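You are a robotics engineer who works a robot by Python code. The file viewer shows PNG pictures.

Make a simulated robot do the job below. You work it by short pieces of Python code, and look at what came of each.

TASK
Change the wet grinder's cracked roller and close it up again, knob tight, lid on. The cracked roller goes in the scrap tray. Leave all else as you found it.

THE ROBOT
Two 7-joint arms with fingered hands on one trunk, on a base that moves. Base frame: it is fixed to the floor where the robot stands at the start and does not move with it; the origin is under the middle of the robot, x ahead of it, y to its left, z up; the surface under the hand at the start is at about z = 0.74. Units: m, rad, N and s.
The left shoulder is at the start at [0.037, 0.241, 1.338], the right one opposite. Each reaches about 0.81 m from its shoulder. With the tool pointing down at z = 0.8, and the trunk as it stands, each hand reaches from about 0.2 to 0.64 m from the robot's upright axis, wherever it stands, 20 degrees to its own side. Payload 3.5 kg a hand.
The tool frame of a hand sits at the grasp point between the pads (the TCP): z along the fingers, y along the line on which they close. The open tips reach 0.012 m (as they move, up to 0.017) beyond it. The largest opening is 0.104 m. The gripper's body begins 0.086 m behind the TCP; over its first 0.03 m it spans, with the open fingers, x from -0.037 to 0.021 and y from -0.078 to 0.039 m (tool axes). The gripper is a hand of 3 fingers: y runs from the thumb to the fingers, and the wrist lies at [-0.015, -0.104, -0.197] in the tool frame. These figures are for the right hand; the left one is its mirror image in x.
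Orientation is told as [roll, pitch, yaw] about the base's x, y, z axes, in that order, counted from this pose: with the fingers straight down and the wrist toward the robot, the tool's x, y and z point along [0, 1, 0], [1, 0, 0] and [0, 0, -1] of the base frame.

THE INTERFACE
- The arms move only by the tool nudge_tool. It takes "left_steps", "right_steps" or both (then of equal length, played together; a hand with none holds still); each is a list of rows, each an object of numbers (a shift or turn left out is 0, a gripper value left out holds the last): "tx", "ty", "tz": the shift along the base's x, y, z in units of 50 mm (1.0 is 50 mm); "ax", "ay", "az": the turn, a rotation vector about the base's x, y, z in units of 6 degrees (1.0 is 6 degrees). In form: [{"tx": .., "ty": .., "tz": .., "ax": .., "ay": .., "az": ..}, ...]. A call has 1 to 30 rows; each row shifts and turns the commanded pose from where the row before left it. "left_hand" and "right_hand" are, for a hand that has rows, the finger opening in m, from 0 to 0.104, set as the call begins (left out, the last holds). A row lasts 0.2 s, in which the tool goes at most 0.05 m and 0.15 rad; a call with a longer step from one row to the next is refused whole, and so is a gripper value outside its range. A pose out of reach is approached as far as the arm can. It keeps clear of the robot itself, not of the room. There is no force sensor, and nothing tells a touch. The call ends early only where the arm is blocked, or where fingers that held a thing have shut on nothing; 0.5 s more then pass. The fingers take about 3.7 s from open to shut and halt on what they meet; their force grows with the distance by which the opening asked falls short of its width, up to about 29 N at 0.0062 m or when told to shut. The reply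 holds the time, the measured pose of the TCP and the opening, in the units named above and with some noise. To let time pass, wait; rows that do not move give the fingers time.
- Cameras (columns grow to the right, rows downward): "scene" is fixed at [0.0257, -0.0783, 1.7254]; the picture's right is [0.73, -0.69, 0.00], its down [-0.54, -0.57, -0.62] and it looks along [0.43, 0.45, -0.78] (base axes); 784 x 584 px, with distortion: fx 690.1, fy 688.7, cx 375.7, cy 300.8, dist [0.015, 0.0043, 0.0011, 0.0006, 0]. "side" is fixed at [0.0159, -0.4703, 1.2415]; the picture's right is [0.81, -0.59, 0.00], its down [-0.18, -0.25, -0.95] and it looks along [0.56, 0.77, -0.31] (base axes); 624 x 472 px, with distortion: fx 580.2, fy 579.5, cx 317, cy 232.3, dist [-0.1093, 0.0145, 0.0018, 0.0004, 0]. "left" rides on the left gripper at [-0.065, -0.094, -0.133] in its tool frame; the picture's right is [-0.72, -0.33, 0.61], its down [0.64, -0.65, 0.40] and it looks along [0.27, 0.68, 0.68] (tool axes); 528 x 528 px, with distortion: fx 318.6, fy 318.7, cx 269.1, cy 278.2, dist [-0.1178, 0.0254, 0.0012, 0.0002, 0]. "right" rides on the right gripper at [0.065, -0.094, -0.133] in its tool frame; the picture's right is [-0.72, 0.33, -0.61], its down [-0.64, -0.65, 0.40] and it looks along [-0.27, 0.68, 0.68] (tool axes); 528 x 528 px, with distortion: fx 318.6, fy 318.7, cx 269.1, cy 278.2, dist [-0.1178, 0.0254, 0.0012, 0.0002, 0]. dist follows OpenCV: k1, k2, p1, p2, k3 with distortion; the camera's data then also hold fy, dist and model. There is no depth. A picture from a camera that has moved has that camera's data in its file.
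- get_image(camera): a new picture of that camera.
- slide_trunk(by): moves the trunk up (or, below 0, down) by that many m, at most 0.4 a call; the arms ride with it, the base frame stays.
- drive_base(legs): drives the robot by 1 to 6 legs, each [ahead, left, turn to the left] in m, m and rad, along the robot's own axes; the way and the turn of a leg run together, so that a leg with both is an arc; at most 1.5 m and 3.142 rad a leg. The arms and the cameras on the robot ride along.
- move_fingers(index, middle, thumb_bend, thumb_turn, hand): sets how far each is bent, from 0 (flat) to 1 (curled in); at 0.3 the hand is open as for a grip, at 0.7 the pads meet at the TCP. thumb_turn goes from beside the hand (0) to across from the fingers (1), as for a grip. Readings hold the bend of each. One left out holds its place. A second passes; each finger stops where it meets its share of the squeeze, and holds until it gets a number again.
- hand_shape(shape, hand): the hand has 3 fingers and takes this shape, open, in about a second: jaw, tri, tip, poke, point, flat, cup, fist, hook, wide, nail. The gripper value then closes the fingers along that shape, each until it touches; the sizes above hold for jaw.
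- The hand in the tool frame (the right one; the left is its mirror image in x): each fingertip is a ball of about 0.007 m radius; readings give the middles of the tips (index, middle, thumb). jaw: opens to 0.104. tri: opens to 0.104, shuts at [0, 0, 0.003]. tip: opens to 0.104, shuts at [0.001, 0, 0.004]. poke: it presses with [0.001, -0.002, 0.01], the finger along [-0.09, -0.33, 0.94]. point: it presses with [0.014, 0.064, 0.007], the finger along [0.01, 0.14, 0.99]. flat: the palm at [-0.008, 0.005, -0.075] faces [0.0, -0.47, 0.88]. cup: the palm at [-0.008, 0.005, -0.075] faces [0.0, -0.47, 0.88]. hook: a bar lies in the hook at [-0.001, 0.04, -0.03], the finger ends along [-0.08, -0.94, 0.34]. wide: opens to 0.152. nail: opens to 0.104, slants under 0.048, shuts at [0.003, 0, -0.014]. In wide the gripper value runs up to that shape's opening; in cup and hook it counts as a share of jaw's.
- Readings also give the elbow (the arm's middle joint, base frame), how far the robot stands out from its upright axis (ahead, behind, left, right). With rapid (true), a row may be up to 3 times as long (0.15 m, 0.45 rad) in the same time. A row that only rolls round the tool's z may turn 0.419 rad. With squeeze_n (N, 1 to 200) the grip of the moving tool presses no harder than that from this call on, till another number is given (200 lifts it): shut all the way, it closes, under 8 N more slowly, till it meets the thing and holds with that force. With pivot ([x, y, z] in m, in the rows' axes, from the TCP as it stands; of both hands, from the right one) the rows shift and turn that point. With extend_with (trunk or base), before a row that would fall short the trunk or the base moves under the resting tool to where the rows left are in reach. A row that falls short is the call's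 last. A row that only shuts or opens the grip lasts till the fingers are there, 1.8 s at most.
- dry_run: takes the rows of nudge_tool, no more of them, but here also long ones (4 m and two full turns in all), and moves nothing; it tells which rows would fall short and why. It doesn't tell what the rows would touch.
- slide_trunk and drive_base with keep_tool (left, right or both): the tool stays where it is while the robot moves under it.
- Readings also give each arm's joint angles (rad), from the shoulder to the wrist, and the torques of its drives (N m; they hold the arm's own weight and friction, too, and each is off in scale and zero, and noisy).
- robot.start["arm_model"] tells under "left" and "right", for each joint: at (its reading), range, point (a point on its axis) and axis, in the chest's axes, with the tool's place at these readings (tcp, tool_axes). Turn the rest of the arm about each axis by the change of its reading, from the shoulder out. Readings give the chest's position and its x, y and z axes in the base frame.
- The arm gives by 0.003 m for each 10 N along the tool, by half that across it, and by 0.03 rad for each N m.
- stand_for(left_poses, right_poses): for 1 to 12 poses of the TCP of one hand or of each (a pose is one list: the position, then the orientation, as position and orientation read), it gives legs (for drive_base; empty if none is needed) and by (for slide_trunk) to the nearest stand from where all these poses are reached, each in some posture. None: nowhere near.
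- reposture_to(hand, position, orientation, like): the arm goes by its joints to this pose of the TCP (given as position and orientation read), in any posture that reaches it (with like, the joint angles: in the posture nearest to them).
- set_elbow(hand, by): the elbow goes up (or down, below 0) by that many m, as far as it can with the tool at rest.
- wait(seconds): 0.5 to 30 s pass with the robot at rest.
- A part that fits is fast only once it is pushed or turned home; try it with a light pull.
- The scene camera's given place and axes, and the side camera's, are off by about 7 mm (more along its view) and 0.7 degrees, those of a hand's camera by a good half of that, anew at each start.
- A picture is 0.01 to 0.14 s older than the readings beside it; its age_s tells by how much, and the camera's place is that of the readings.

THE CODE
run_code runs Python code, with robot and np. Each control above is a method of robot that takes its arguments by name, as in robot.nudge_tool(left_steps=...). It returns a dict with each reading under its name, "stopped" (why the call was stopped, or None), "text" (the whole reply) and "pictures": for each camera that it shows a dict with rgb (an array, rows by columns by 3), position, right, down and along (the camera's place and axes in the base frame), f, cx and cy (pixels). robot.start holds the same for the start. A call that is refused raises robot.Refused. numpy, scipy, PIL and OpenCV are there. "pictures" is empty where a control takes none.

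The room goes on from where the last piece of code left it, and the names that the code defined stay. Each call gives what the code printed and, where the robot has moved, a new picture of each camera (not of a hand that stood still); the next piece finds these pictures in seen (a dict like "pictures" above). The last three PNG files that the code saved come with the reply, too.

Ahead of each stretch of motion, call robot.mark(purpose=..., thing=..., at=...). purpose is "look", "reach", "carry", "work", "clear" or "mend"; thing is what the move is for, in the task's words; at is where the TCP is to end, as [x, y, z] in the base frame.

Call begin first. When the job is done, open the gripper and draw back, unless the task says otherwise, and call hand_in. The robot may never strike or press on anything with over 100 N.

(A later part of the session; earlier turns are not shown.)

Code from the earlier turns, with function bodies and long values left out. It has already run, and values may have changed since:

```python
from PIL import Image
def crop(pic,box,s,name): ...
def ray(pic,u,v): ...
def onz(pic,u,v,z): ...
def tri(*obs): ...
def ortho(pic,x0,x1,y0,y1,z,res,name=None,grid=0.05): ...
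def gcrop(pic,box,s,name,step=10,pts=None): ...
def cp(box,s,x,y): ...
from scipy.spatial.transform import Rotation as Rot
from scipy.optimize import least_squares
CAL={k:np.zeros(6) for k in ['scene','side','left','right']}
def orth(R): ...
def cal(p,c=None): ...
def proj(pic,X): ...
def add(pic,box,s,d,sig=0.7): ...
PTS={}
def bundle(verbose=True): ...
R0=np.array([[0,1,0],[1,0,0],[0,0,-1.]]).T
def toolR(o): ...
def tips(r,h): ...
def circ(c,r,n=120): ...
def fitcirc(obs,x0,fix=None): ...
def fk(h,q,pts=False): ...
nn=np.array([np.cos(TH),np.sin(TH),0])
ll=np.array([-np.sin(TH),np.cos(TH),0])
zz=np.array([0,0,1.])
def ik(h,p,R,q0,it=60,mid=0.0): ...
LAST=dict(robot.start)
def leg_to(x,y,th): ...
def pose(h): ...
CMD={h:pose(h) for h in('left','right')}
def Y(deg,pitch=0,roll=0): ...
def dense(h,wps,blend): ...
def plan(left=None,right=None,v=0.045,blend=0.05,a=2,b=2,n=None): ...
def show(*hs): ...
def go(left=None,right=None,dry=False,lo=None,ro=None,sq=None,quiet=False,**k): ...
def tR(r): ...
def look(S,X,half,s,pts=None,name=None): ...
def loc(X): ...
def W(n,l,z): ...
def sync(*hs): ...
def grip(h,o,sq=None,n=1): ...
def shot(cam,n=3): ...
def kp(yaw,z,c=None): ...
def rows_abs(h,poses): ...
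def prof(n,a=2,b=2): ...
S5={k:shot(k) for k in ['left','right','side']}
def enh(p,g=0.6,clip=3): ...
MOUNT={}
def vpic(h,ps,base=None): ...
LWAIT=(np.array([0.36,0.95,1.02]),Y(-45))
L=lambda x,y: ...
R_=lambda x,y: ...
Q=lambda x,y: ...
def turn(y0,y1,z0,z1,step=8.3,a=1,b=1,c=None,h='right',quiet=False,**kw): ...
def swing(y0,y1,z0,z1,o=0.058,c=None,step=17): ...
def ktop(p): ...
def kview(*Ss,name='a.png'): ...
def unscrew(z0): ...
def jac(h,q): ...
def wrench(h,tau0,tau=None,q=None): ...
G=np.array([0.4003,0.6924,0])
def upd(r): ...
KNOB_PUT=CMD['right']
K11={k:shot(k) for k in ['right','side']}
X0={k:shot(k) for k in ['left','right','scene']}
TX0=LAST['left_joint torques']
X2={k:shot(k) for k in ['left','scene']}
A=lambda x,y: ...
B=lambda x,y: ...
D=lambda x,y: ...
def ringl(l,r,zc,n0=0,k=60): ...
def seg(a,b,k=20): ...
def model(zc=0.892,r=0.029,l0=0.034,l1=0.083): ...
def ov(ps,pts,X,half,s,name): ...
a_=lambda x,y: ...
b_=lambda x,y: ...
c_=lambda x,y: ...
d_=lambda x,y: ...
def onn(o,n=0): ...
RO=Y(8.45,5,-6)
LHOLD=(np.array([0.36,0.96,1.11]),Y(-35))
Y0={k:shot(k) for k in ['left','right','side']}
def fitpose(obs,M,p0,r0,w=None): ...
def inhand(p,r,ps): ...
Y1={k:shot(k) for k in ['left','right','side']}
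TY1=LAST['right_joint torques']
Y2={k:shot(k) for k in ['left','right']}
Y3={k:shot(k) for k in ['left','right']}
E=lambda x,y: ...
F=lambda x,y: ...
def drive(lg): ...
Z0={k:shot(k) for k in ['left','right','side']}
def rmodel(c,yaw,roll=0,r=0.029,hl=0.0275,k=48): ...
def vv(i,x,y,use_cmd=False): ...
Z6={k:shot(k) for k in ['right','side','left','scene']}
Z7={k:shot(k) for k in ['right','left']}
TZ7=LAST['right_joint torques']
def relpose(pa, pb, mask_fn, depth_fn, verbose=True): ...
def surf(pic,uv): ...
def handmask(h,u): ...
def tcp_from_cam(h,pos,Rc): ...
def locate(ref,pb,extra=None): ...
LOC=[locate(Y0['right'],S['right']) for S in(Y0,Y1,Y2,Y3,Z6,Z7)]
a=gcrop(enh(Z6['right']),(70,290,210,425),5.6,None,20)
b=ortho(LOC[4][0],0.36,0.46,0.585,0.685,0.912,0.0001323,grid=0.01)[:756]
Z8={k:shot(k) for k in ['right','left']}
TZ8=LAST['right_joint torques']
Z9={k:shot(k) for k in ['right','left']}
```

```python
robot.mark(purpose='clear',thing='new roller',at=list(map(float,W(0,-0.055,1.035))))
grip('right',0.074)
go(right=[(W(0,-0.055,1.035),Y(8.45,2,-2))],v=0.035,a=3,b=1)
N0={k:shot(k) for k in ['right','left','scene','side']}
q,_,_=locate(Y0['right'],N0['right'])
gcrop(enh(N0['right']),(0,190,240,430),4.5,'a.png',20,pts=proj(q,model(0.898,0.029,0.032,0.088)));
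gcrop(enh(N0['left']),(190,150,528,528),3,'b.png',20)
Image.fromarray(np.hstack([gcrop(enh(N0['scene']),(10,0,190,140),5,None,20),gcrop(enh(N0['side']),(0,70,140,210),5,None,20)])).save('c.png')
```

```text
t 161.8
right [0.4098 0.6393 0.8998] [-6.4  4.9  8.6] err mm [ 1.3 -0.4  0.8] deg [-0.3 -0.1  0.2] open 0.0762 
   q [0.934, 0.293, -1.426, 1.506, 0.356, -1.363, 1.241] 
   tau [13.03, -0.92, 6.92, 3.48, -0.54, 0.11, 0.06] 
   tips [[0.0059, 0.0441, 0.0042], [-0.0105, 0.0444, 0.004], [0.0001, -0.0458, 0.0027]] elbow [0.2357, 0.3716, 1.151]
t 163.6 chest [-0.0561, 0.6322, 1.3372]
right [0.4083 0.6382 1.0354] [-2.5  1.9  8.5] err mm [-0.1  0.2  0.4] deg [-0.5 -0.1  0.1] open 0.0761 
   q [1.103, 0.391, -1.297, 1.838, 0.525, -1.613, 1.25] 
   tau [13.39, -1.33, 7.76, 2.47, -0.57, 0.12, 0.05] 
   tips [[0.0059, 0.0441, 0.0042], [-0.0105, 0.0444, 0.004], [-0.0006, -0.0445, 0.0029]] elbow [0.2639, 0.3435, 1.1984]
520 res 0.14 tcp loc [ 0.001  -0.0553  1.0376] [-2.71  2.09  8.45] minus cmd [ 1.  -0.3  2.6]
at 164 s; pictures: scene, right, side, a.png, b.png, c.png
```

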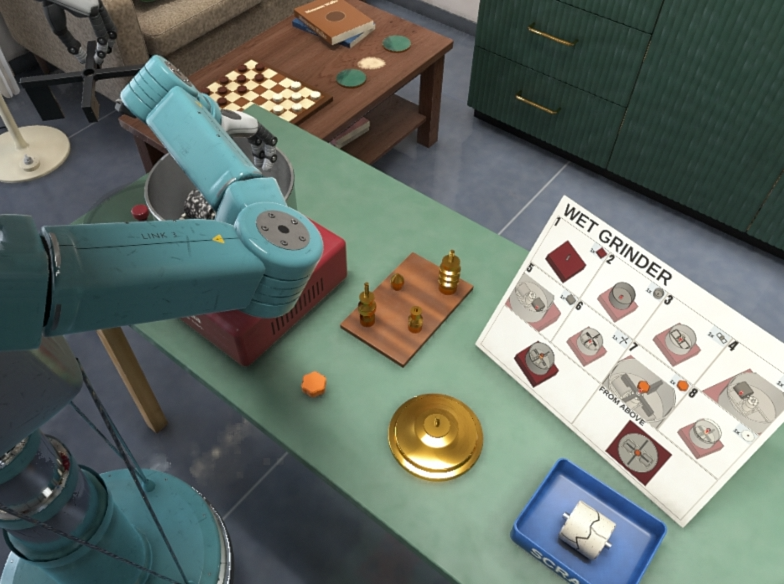

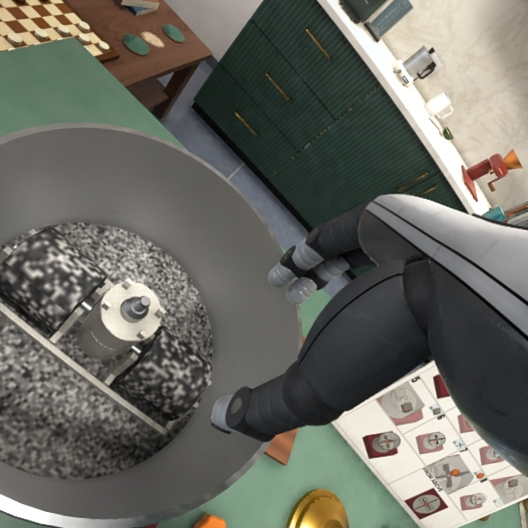

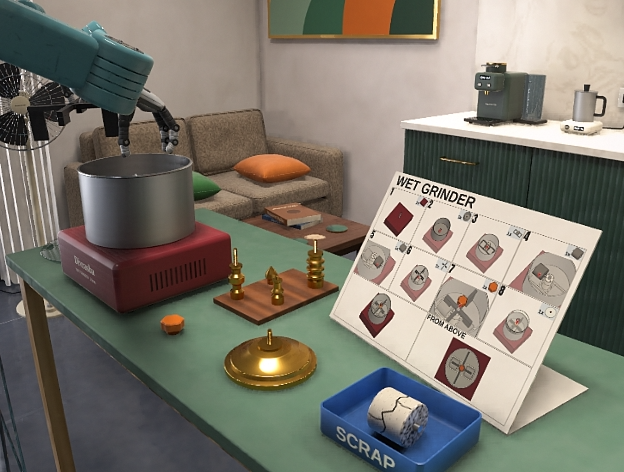

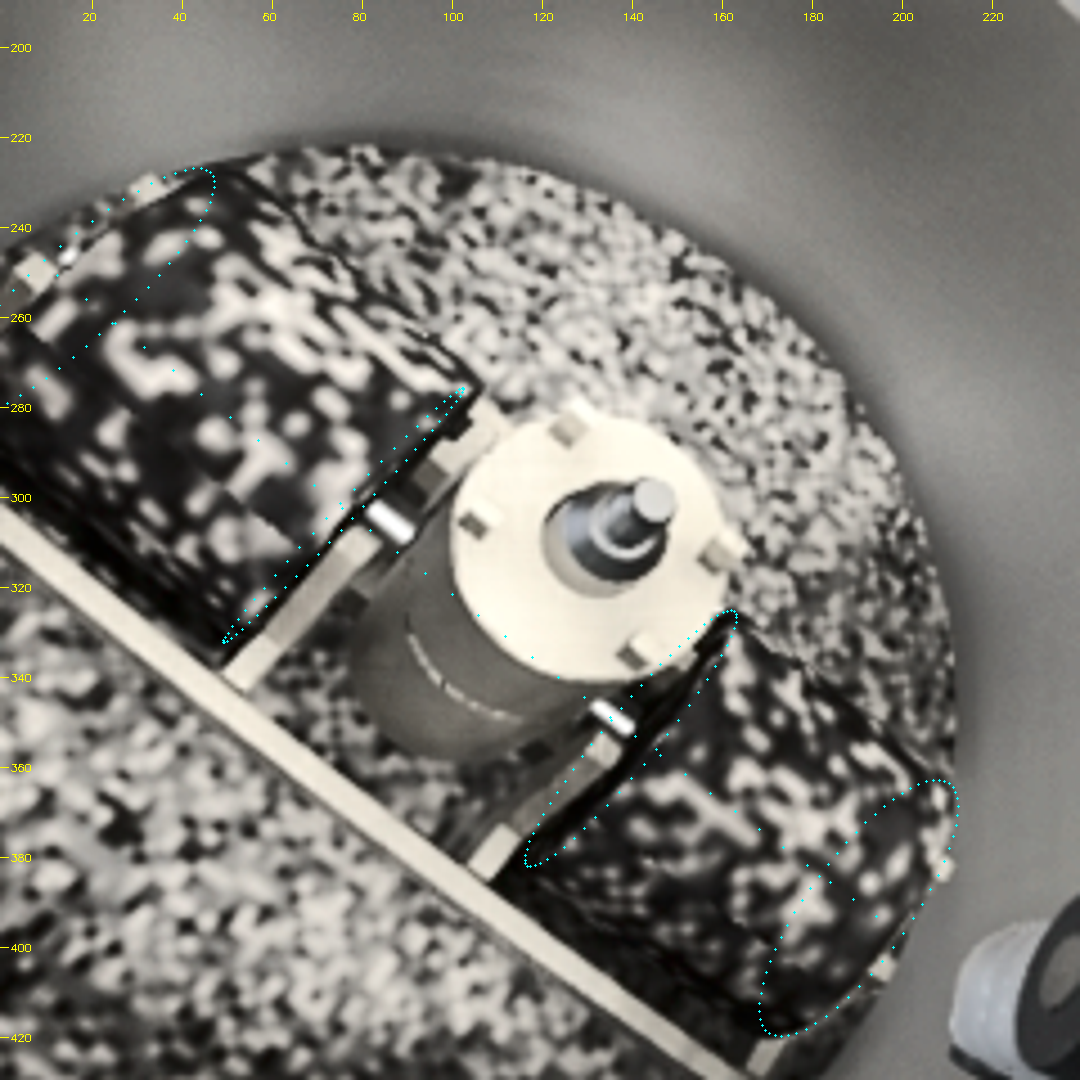

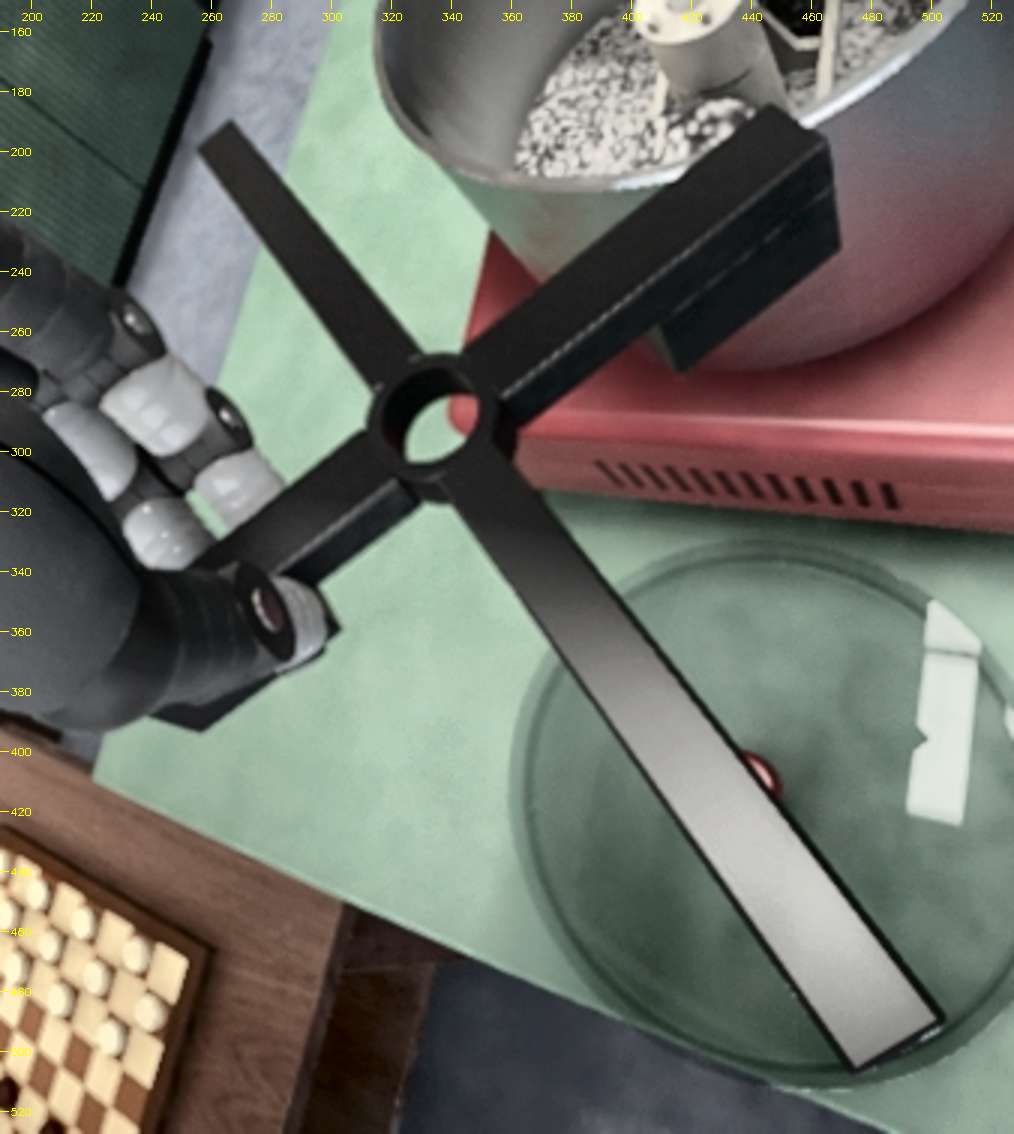

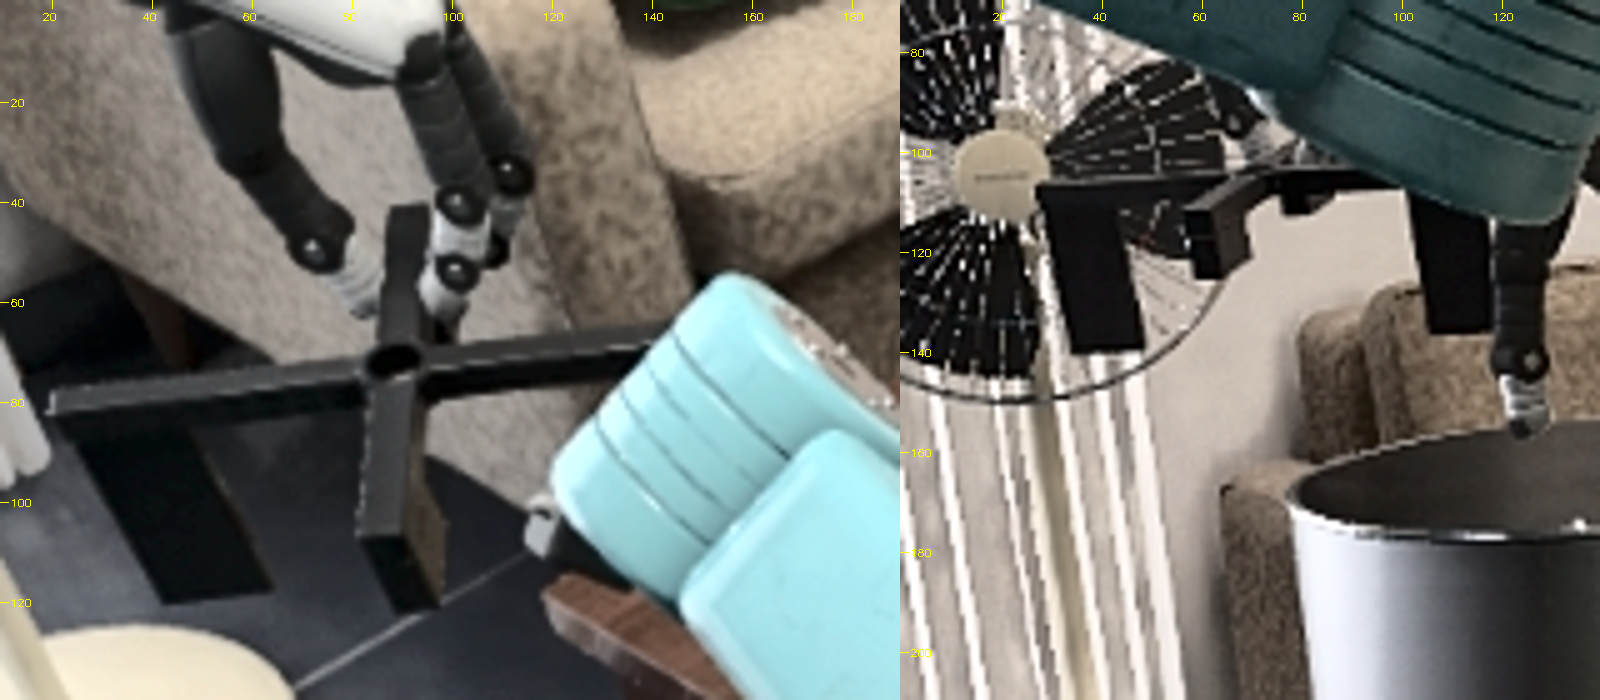

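```python
CM=dict(fr=(0.103,-0.0054,0),fl=(0.103,0.0054,0),nr=(-0.103,-0.0052,0),nl=(-0.103,0.0052,0),rf=(0.0066,-0.077,0),rn=(-0.0066,-0.077,0),lf=(0.0066,0.077,0),ln=(-0.0066,0.077,0),hub=(0,0,0))
def cc(p): return cal(vpic(p['cam'],p['cmd'],p))
o1=(cc(N0['left']),(190,150),3,dict(fr=(231,120),fl=(198,150),rf=(770,104),rn=(828,140),nr=(944,1016),nl=(856,1072),hub=(432,415)))
o2=(cal(N0['scene']),(10,0),5,dict(ln=(390,207),lf=(429,205),nr=(52,415),nl=(50,391),rn=(358,533),rf=(404,531),hub=(394,358)))
for ob in([o1,o2],[o1]):
    p,r,e=fitpose(ob,CM,LHOLD[0],LHOLD[1]);print(p,r.as_euler('xyz',degrees=True),inhand(p,r,CMD['left']),e)
IH=(CMD['left'][1].inv().apply(p-CMD['left'][0]),CMD['left'][1].inv()*r)
# the same fit on the seated cross, as a check of bias
p0,r0,e=fitpose([(cc(X0['left']),(230,160),1.9,dict(fr=(76,47),fl=(55,68),rf=(415,22),rn=(455,45),nr=(503,651),nl=(446,685),hub=(190,238)))],CM,G+[0,0,.967],Y(8));print(loc(p0),r0.as_euler('xyz',degrees=True),e)
def cross_tcp(z,dn=0,dl=0,r=None):
    rt=(r or Y(8.45))*IH[1].inv();return W(dn,dl,z)-rt.apply(IH[0]),rt
t=cross_tcp(0.967);print(loc(t[0]),t[1].as_euler('xyz',degrees=True))
kq=cal(X0['right']);kk=cal(K11['right'])
Image.fromarray(np.hstack([ortho(c,0.32,0.38,0.397,0.457,0.766,0.00014,grid=0.01) for c in(cc(K11['right']),cc(X0['right']),cal(N0['scene']),cal(Y0['scene']))])).save('a.png');print(KNOB_PUT[0])
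```

```text
[0.3366 0.9215 1.1089] [  5.4101  -2.331  -33.543 ] (array([ 0.0008, -0.043 , -0.0018]), array([ 5.4, -2.3,  2. ])) [ 0.3  0.1  0.1 -0.1 -0.3  0.   0.4  0.7 -0.8  0.5  1.1 -1.5  0.4  0.4
 -0.6 -0.1 -0.1 -0.7 -0.2 -0.9  1.  -0.5 -0.6 -0.7 -0.8 -1.4 -0.2  0.3]
[0.3366 0.9215 1.1098] [  5.8797  -1.8049 -33.4911] (array([ 0.0008, -0.0431, -0.0009]), array([ 5.9, -1.8,  2. ])) [ 0.3  0.1  0.1 -0.1 -0.5 -0.2  0.2  0.3 -0.7  1.   0.9 -0.8 -0.3 -0.3]
[-0.0004 -0.0004  0.9666] [0.7135 0.252  8.3266] [ 0.   0.2  0.3 -0.4 -0.1 -0.3 -0.4  0.5  0.4  1.1 -0.2 -1.  -0.1 -0.3]
[0.0008 0.043  0.9635] [-5.9422  1.5866  6.2482]
[0.3502 0.4281 0.7625]
at 164 s; pictures: a.png
```

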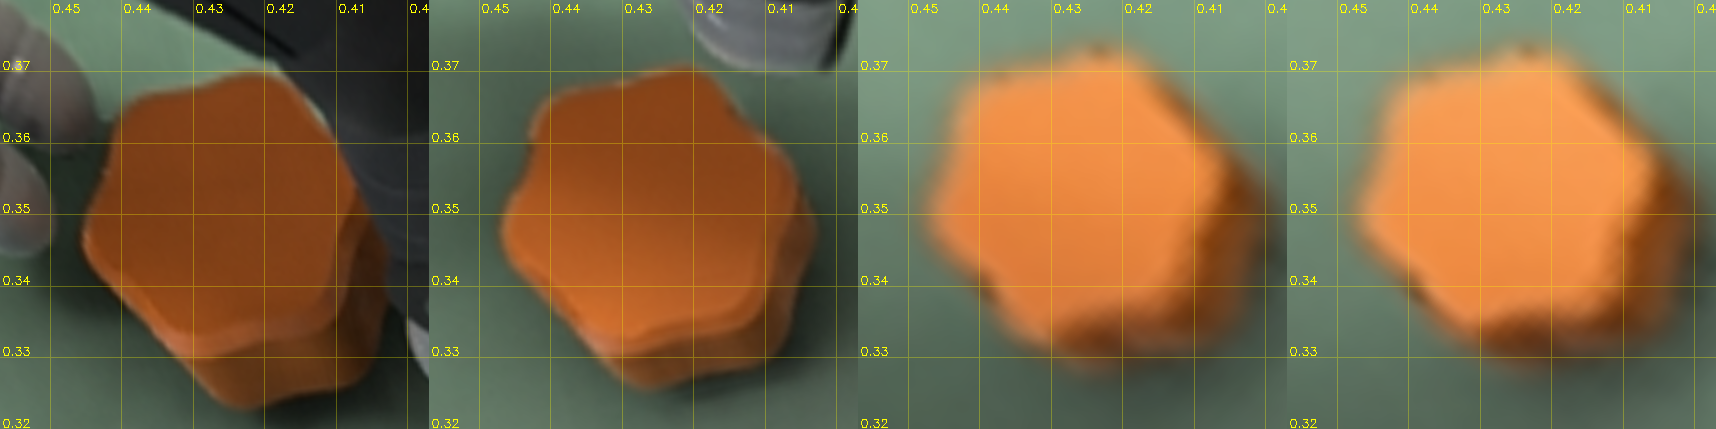

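```python
IH=(np.array([0.0010,-0.0428,-0.001]),Y(2.0,-2.1,5.3))
robot.mark(purpose='carry',thing='cross that holds the rollers down',at=list(map(float,cross_tcp(0.967)[0])))
KT=np.array([0.3512,0.4262,0])
LW=[cross_tcp(1.11),cross_tcp(1.092)]
RW=[(kp(60,1.035,KT),Y(50)),(kp(73,0.80,KT),Y(73))]
go(left=LW,right=RW,blend=0.06,v=0.035,a=3,b=3,ro=0.056)
N1={k:shot(k) for k in ['right','left','scene']};TN1=LAST['left_joint torques']
def cwire(p,r):
    P_=[seg(CM[a],CM[b],k) for a,b,k in[('fr','nr',40),('fl','nl',40),('rf','lf',30),('rn','ln',30),('nr','nl',4),('rf','rn',4)]]+[circ([0,0,0],0.009,16)]
    return p+r.apply(np.vstack(P_))
def cpose(ps=None):
    ps=ps or CMD['left'];return ps[0]+ps[1].apply(IH[0]),ps[1]*IH[1]
Image.fromarray(np.hstack([gcrop(enh(N1['left']),(228,160,528,528),2.5,None,20,pts=proj(cc(N1['left']),np.vstack([cwire(*cpose()),circ(G+[0,0,.98],.004,8),circ(G+[0,0,.997],.112)]))),gcrop(N1['scene'],(125,80,305,264),5,None,20,pts=proj(cal(N1['scene']),cwire(*cpose())))])).save('a.png')
```

```text
t 168.2 chest [-0.0562, 0.6321, 1.3373]
left [0.394  0.7355 1.0892] [-4.9  2.1  5.8] err mm [-0.5  0.8  0.2] deg [ 0.5  0.2 -0.4] open 0.0079 
   q [0.901, 0.253, -0.89, 1.89, 0.414, -1.759, 0.997] 
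   tau [10.72, -1.02, 4.36, 2.99, -0.54, 0.65, -0.14] 
   tips [[-0.0055, 0.011, 0.0027], [0.0101, 0.0109, 0.003], [0.0001, -0.0115, 0.003]] elbow [0.1557, 0.9568, 1.1553]
right [0.3503 0.4259 0.8008] [-0.3 -0.1 73.1] err mm [ 0.9 -1.4  0.8] deg [ 0.  -0.3  0.1] open 0.0558 
   q [0.691, 0.911, -1.391, 1.388, 1.812, -0.469, -1.138] 
   tau [9.06, 8.03, 6.07, 2.43, 0.37, 0.17, 0.07] 
   tips [[0.006, 0.034, 0.0038], [-0.011, 0.0346, 0.0036], [0.0, -0.0354, 0.0033]] elbow [0.1548, 0.1939, 1.1731]
at 168 s; pictures: scene, right, left, side, a.png
```

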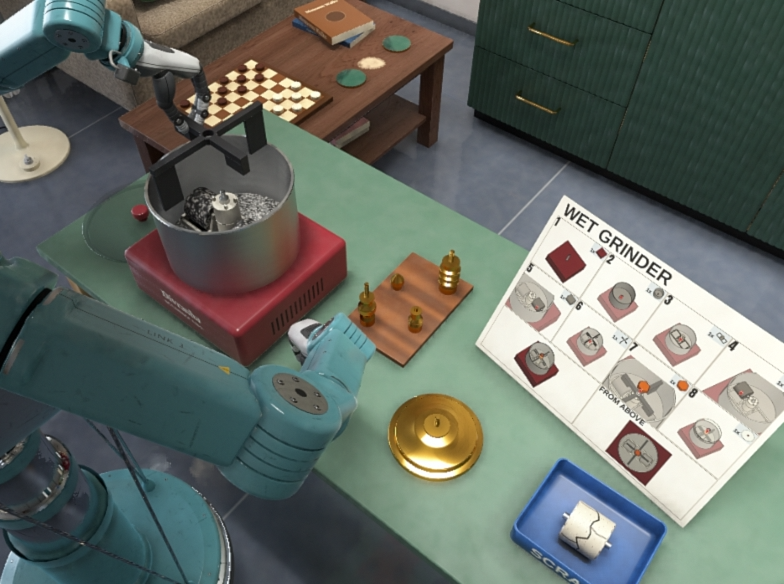

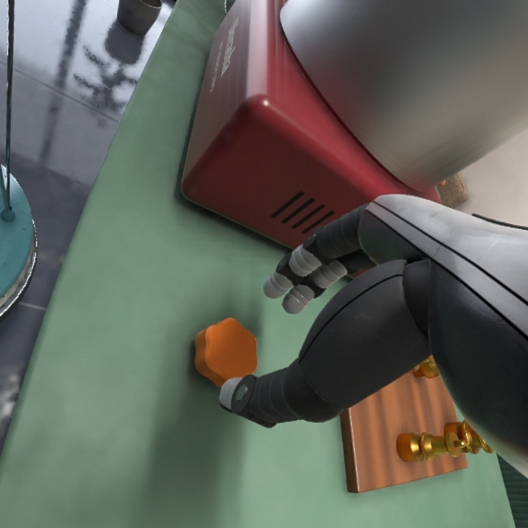

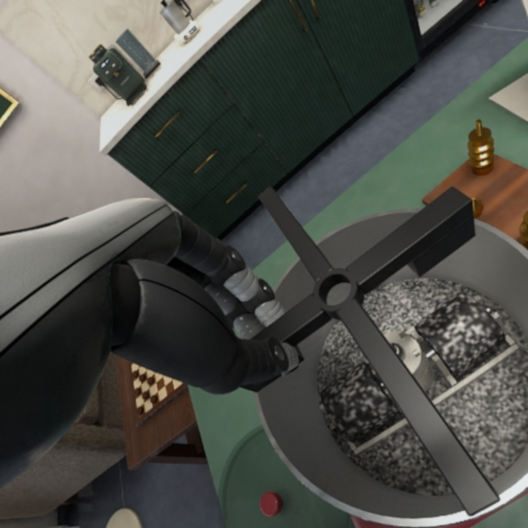

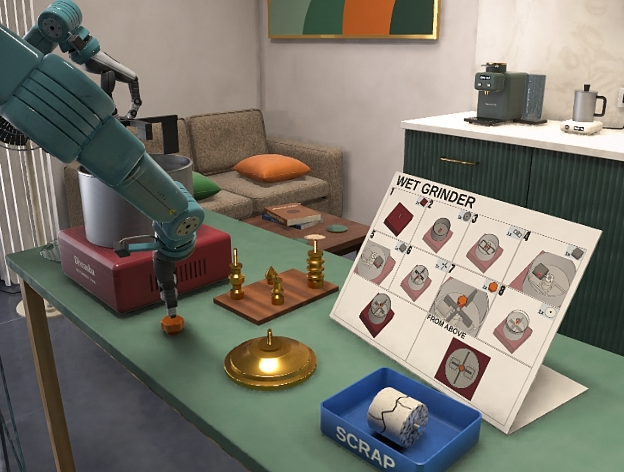

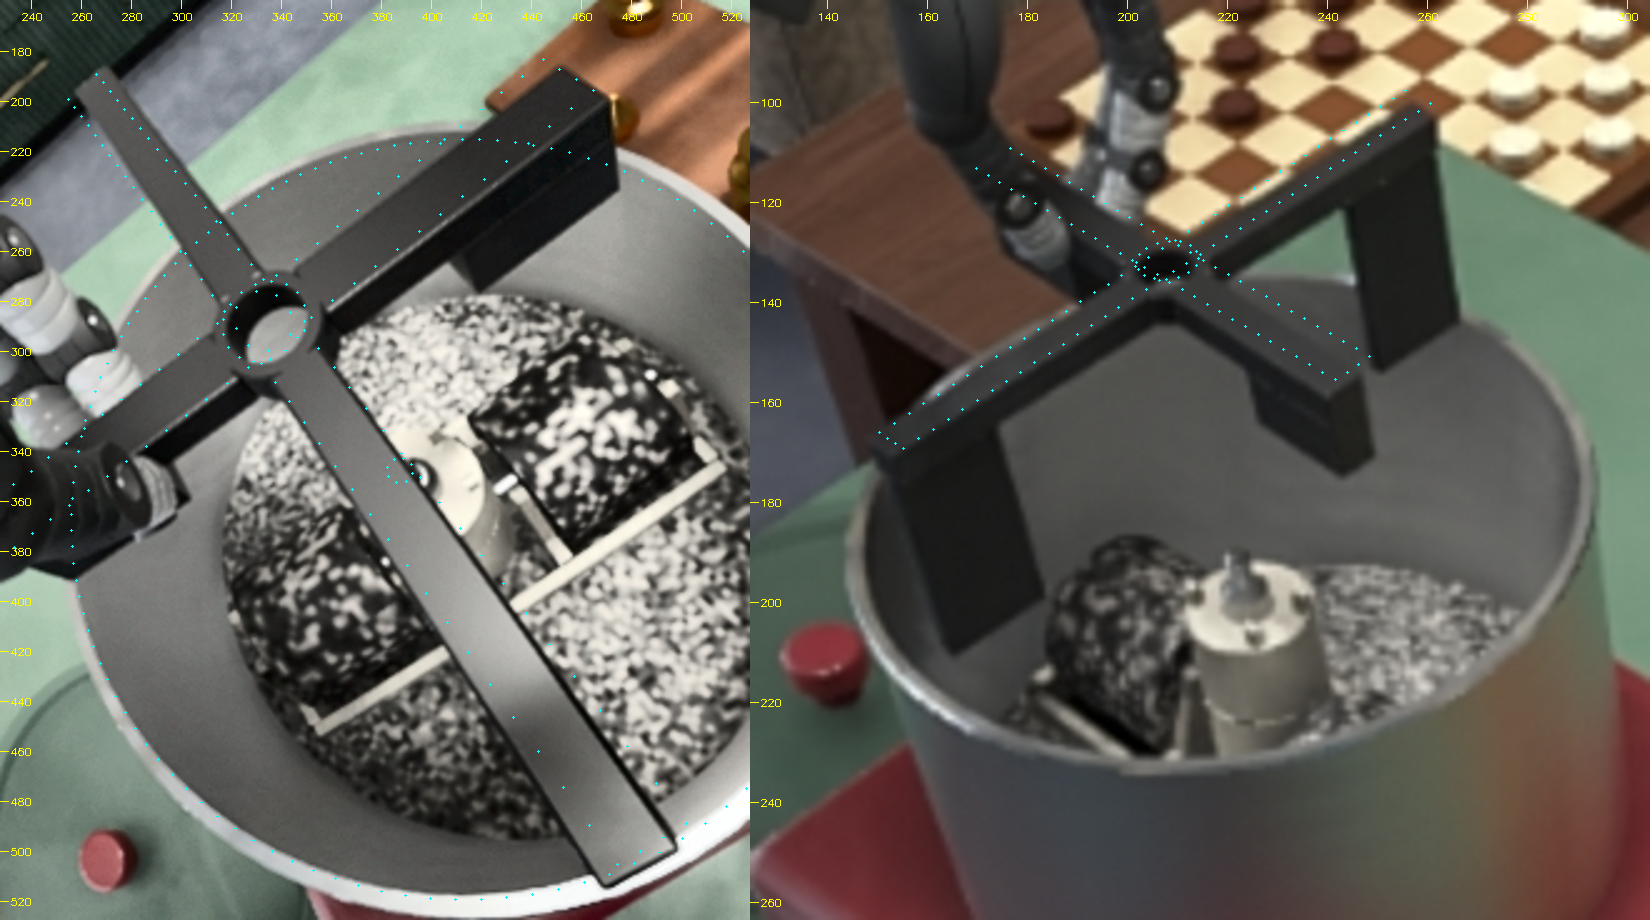

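```python
BIAS=Y(-0.1,0.25,0.7)
def refit(pic,box,s,d):
    global IH
    p,r,e=fitpose([(cc(pic),box,s,d)],CM,*cpose(pic['cmd']));r=r*BIAS.inv();p=p+0.0004*(nn+ll+zz)
    IH=(pic['cmd'][1].inv().apply(p-pic['cmd'][0]),pic['cmd'][1].inv()*r);print('cross',loc(p),r.as_euler('xyz',degrees=True),inhand(p,r,pic['cmd']),abs(e).max())
refit(N1['left'],(228,160),2.5,dict(fr=(103,66),fl=(76,91),rf=(561,67),rn=(609,97),nr=(678,847),nl=(606,889),hub=(272,322)))
sync('left')
go(left=[cross_tcp(1.07),cross_tcp(0.998)],v=0.025,a=2,b=2,blend=0.01)
N2={k:shot(k) for k in ['left','scene']};TN2=LAST['left_joint torques']
def cview(S):
    Image.fromarray(np.hstack([gcrop(enh(S['left']),(228,160,528,528),2.5,None,20,pts=proj(cc(S['left']),np.vstack([cwire(*cpose()),circ(G+[0,0,.98],.004,8),circ(G+[0,0,.997],.112)]))),gcrop(S['scene'],(170,145,280,237),10,None,20,pts=proj(cal(S['scene']),cwire(*cpose())))])).save('a.png')
cview(N2);locate(X2['left'],N2['left']);locate(X0['left'],N2['left']);
```

```text
cross [-0.0013  0.      1.0929] [-0.7642 -0.9028  6.7717] (array([-0.0003, -0.0429, -0.0002]), array([ 4.6, -2.8,  0.2])) 1.8
sync left [0.3951 0.7346 1.0887] [ 0.5 -0.2 -0.3]
t 169.8 chest [-0.0562, 0.6322, 1.3373]
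left [0.3961 0.736  0.9942] [-4.2  3.   8.1] err mm [ 1.6  1.2 -0.5] deg [0.4 0.2 0.1] open 0.008 
   q [0.766, 0.274, -0.991, 1.763, 0.286, -1.548, 1.045] 
   tau [10.47, -1.17, 4.26, 3.37, -0.55, 0.66, -0.22] 
   tips [[-0.0055, 0.011, 0.0027], [0.0101, 0.0109, 0.003], [-0.0011, -0.0123, 0.0028]] elbow [0.1244, 0.962, 1.1235]
259 res 0.09 tcp loc [0.0011 0.0433 0.9945] [-5.02  2.94  7.88] minus cmd [ 0.6  0.5 -0.2]
232 res 0.07 tcp loc [0.0013 0.0428 0.9938] [-4.37  3.05  8.04] minus cmd [ 0.8 -0.  -0.9]
at 170 s; pictures: scene, left, side, a.png
```

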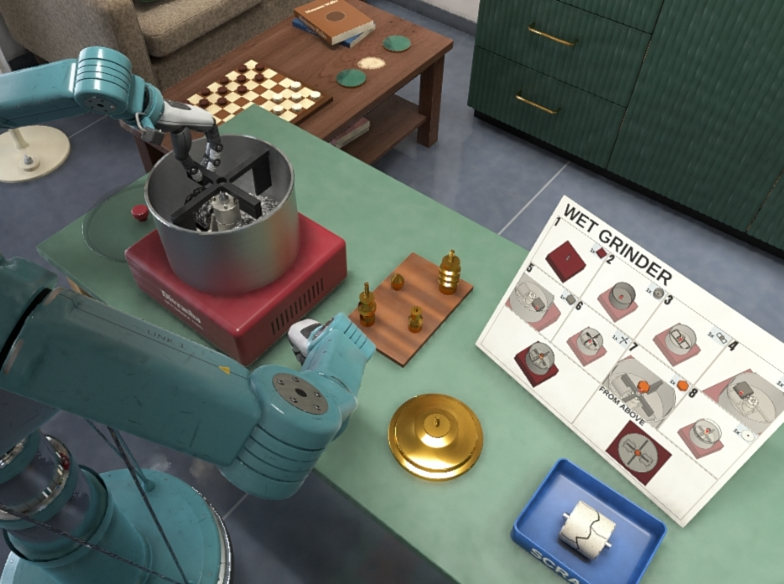

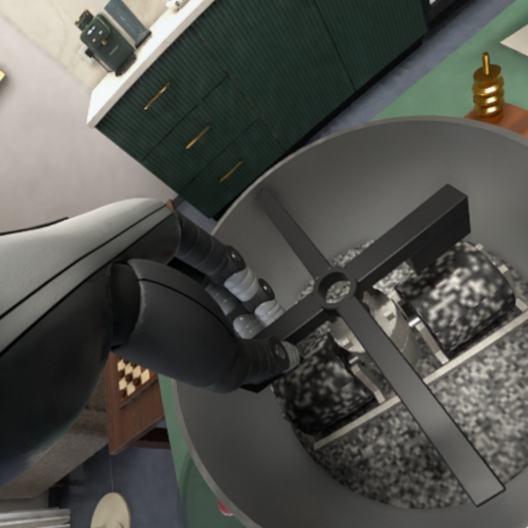

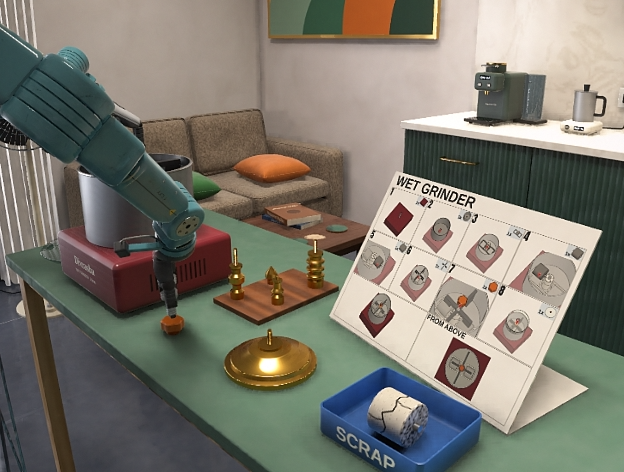

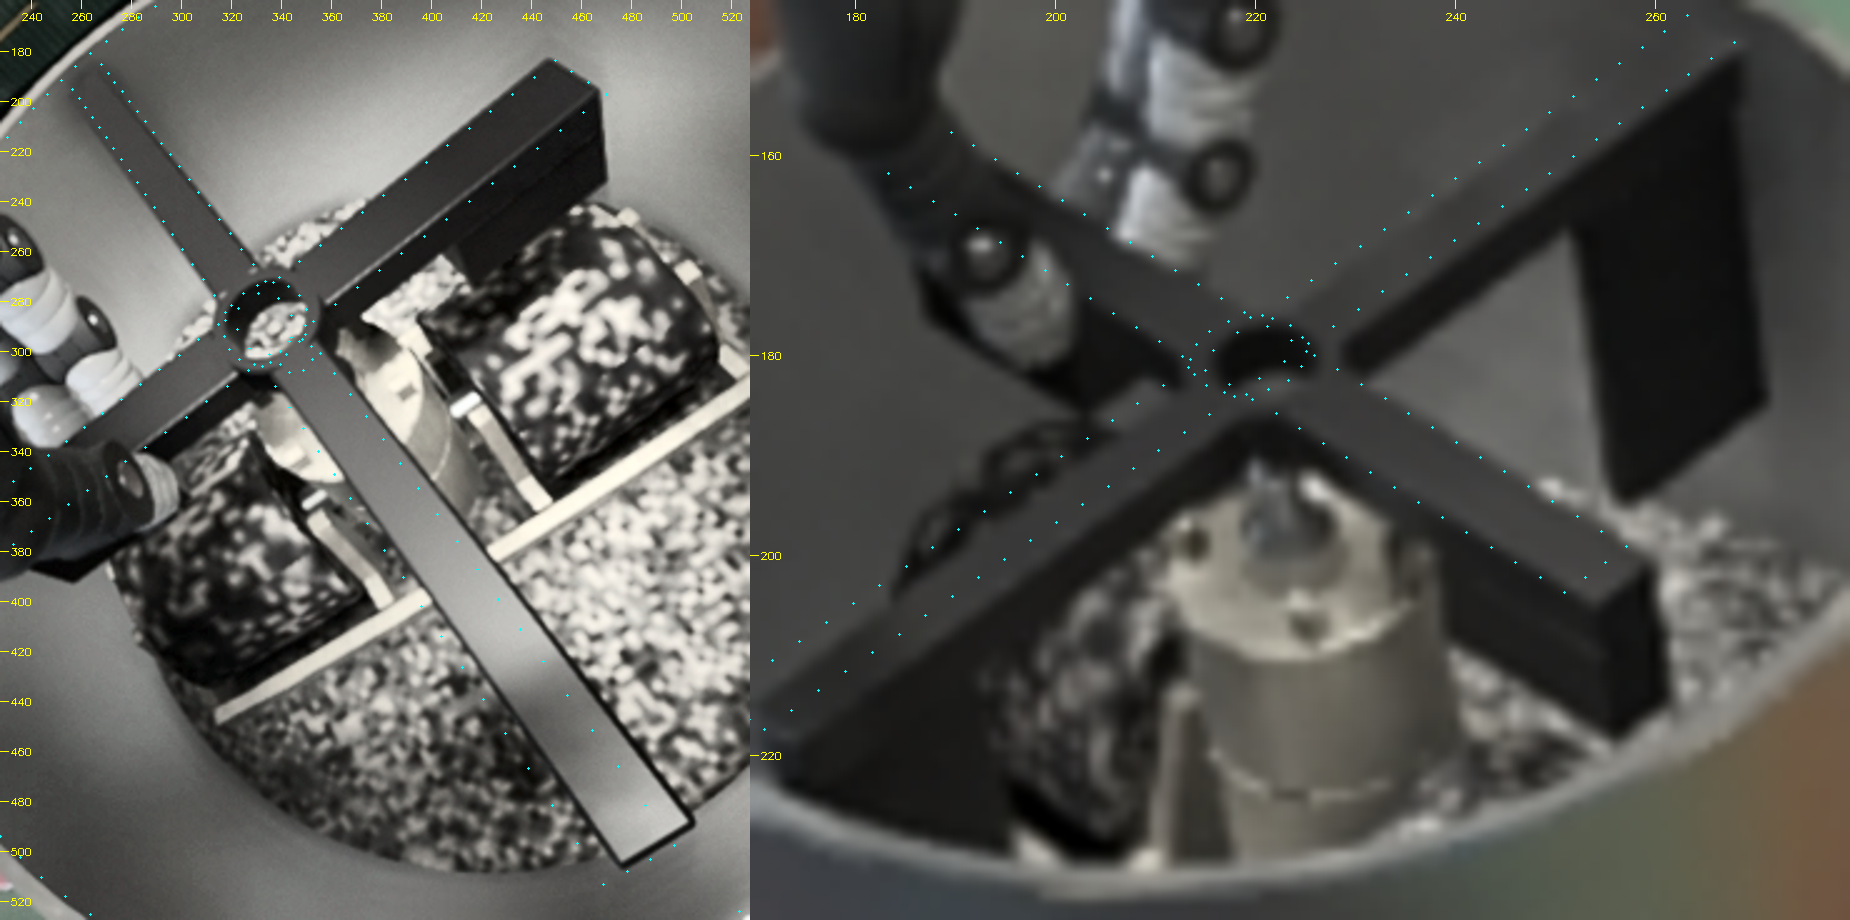

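```python
refit(N2['left'],(228,160),2.5,dict(rf=(548,58),rn=(598,89),nr=(696,821),nl=(624,868),hub=(266,318)))
IH=(np.array([0.0007,-0.0428,-0.0005]),Y(1.4,-2.6,4.7))
go(left=[cross_tcp(0.99,-0.0007,-0.0002),cross_tcp(0.9665,-0.0007,-0.0002)],v=0.007,a=1,b=2,blend=0.004);print(wrench('left',TN2),wrench('left',TX0))
N3={k:shot(k) for k in ['left','scene']}
cview(N3);locate(X0['left'],N3['left'])
Image.fromarray(np.hstack([gcrop(S['scene'],(190,160,280,230),8,None,20) for S in(X0,N3)])).save('b.png')
```

```text
cross [ 0.0015 -0.0005  0.9978] [ 0.6289  3.4423 10.3312] (array([ 0.0012, -0.0434, -0.0003]), array([5.1, 0.4, 2.4])) 0.7
t 171.2 chest [-0.0562, 0.6322, 1.3373]
left [0.395  0.7365 0.9648] [-4.5  2.6  6.8] err mm [1.3 2.1 1.3] deg [ 0.2  0.2 -0. ] open 0.0083 
   q [0.717, 0.286, -1.012, 1.717, 0.251, -1.447, 1.035] 
   tau [9.63, -1.05, 4.11, 3.62, -0.53, 0.66, -0.17] 
   tips [[-0.0055, 0.011, 0.0027], [0.0101, 0.0109, 0.003], [-0.0011, -0.0123, 0.0028]] elbow [0.1128, 0.9624, 1.1143]
[-0.69 -0.2  -0.34 -0.02 -0.11  0.05] [ 0.12 -0.22  0.92 -0.03  0.09  0.01]
296 res 0.08 tcp loc [-0.      0.0435  0.9629] [-4.73  2.58  6.74] minus cmd [ 0.3  1.  -0.6]
at 171 s; pictures: scene, left, side, a.png, b.png
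```

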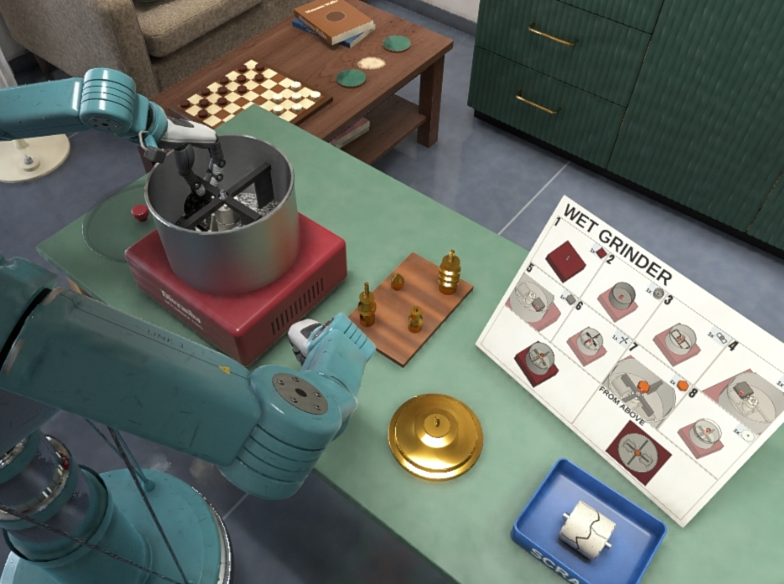

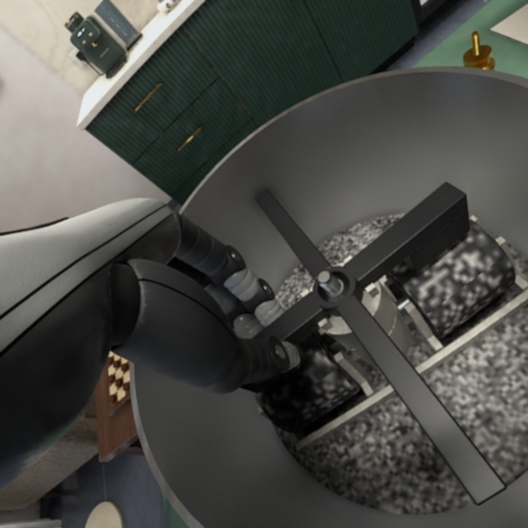

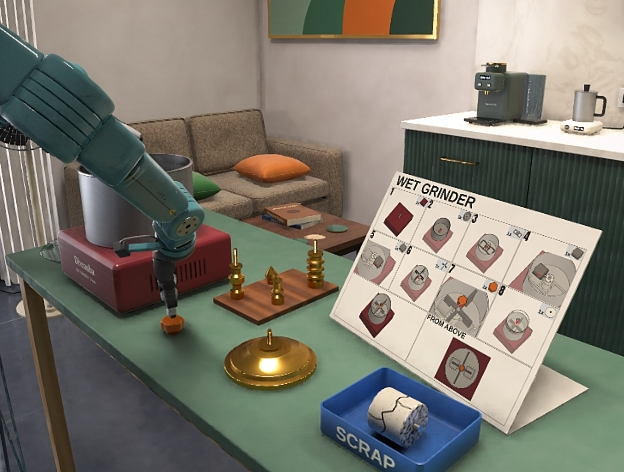

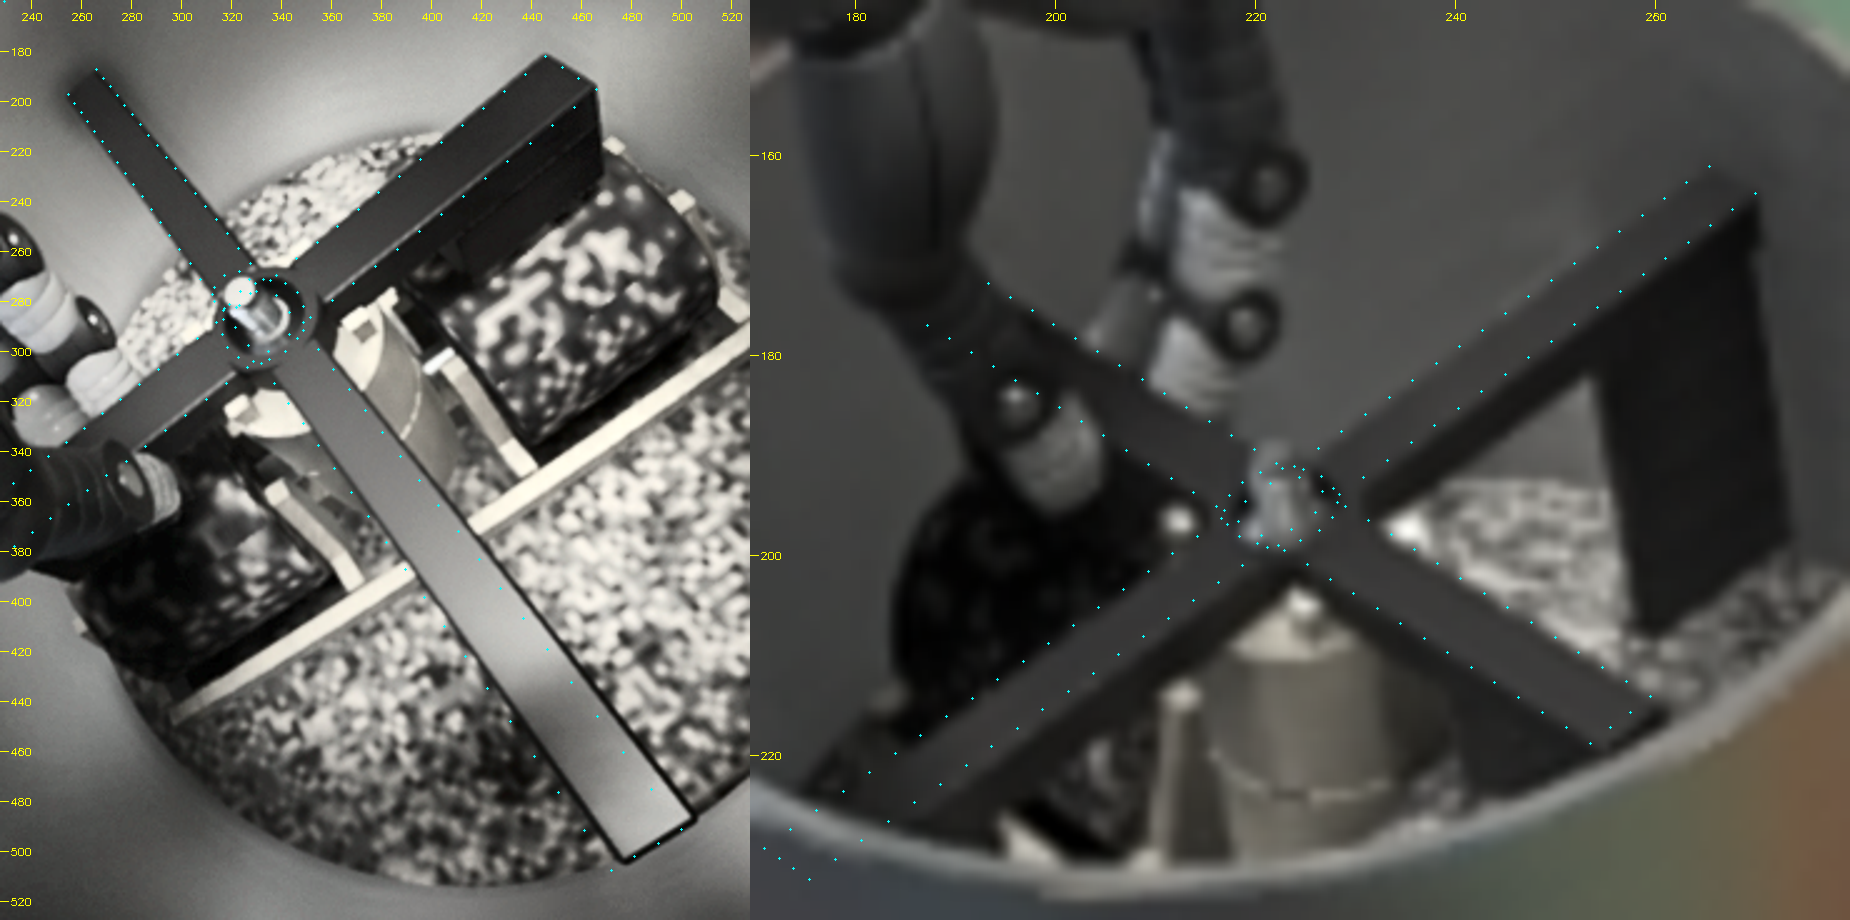

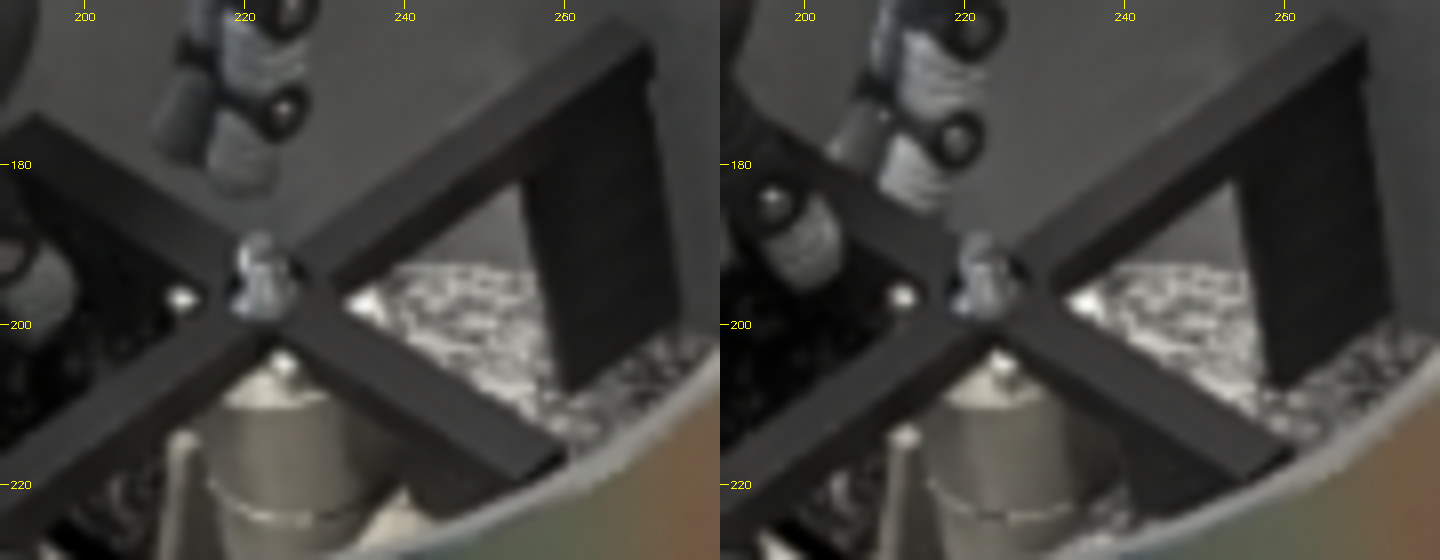

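```python
robot.mark(purpose='clear',thing='cross that holds the rollers down',at=list(map(float,LWAIT[0])))
grip('left',0.036)
N4={k:shot(k) for k in ['left','scene','right']};locate(X0['left'],N4['left'])
Image.fromarray(np.hstack([gcrop(S['scene'],(190,160,280,230),7,None,20) for S in(X0,N4)])).save('b.png')
gcrop(enh(N4['left']),(228,160,528,528),2.2,'c.png',20,pts=proj(cc(N4['left']),cwire(G+[0,0,.967],Y(8.45))))
def kwire(c,ztop,yaw,k=48):
    a=np.linspace(0,2*np.pi,k,endpoint=False);r=0.0195-0.0015*np.cos(6*(a-np.radians(yaw)))
    return np.vstack([np.array(c)*[1,1,0]+np.stack([r*np.cos(a),r*np.sin(a),0*a+z],1) for z in(ztop-0.002,ztop-0.017)])
Image.fromarray(np.hstack([gcrop(N4['right'],(180,305,275,400),6,None,20,pts=proj(cc(N4['right']),kwire(KT,0.7665,73))),gcrop(S5['right'],(180,305,275,400),6,None,20,pts=proj(cc(S5['right']),kwire(G,0.9905,8.5)))])).save('a.png')
```

```text
t 172.7
left [0.3951 0.7362 0.9653] [-4.6  2.6  6.8] err mm [1.4 1.8 1.8] deg [ 0.2  0.2 -0. ] open 0.0367 
   q [0.717, 0.286, -1.011, 1.719, 0.253, -1.447, 1.035] 
   tau [9.84, -0.58, 3.98, 3.51, -0.47, 0.54, -0.22] 
   tips [[-0.0072, 0.0256, 0.0042], [0.0107, 0.0248, 0.0038], [-0.0009, -0.0265, 0.0031]] elbow [0.1128, 0.9624, 1.1143]
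275 res 0.07 tcp loc [-0.      0.0431  0.9627] [-4.81  2.56  6.71] minus cmd [ 0.3  0.6 -0.7]
at 173 s; pictures: scene, left, side, b.png, c.png, a.png
```

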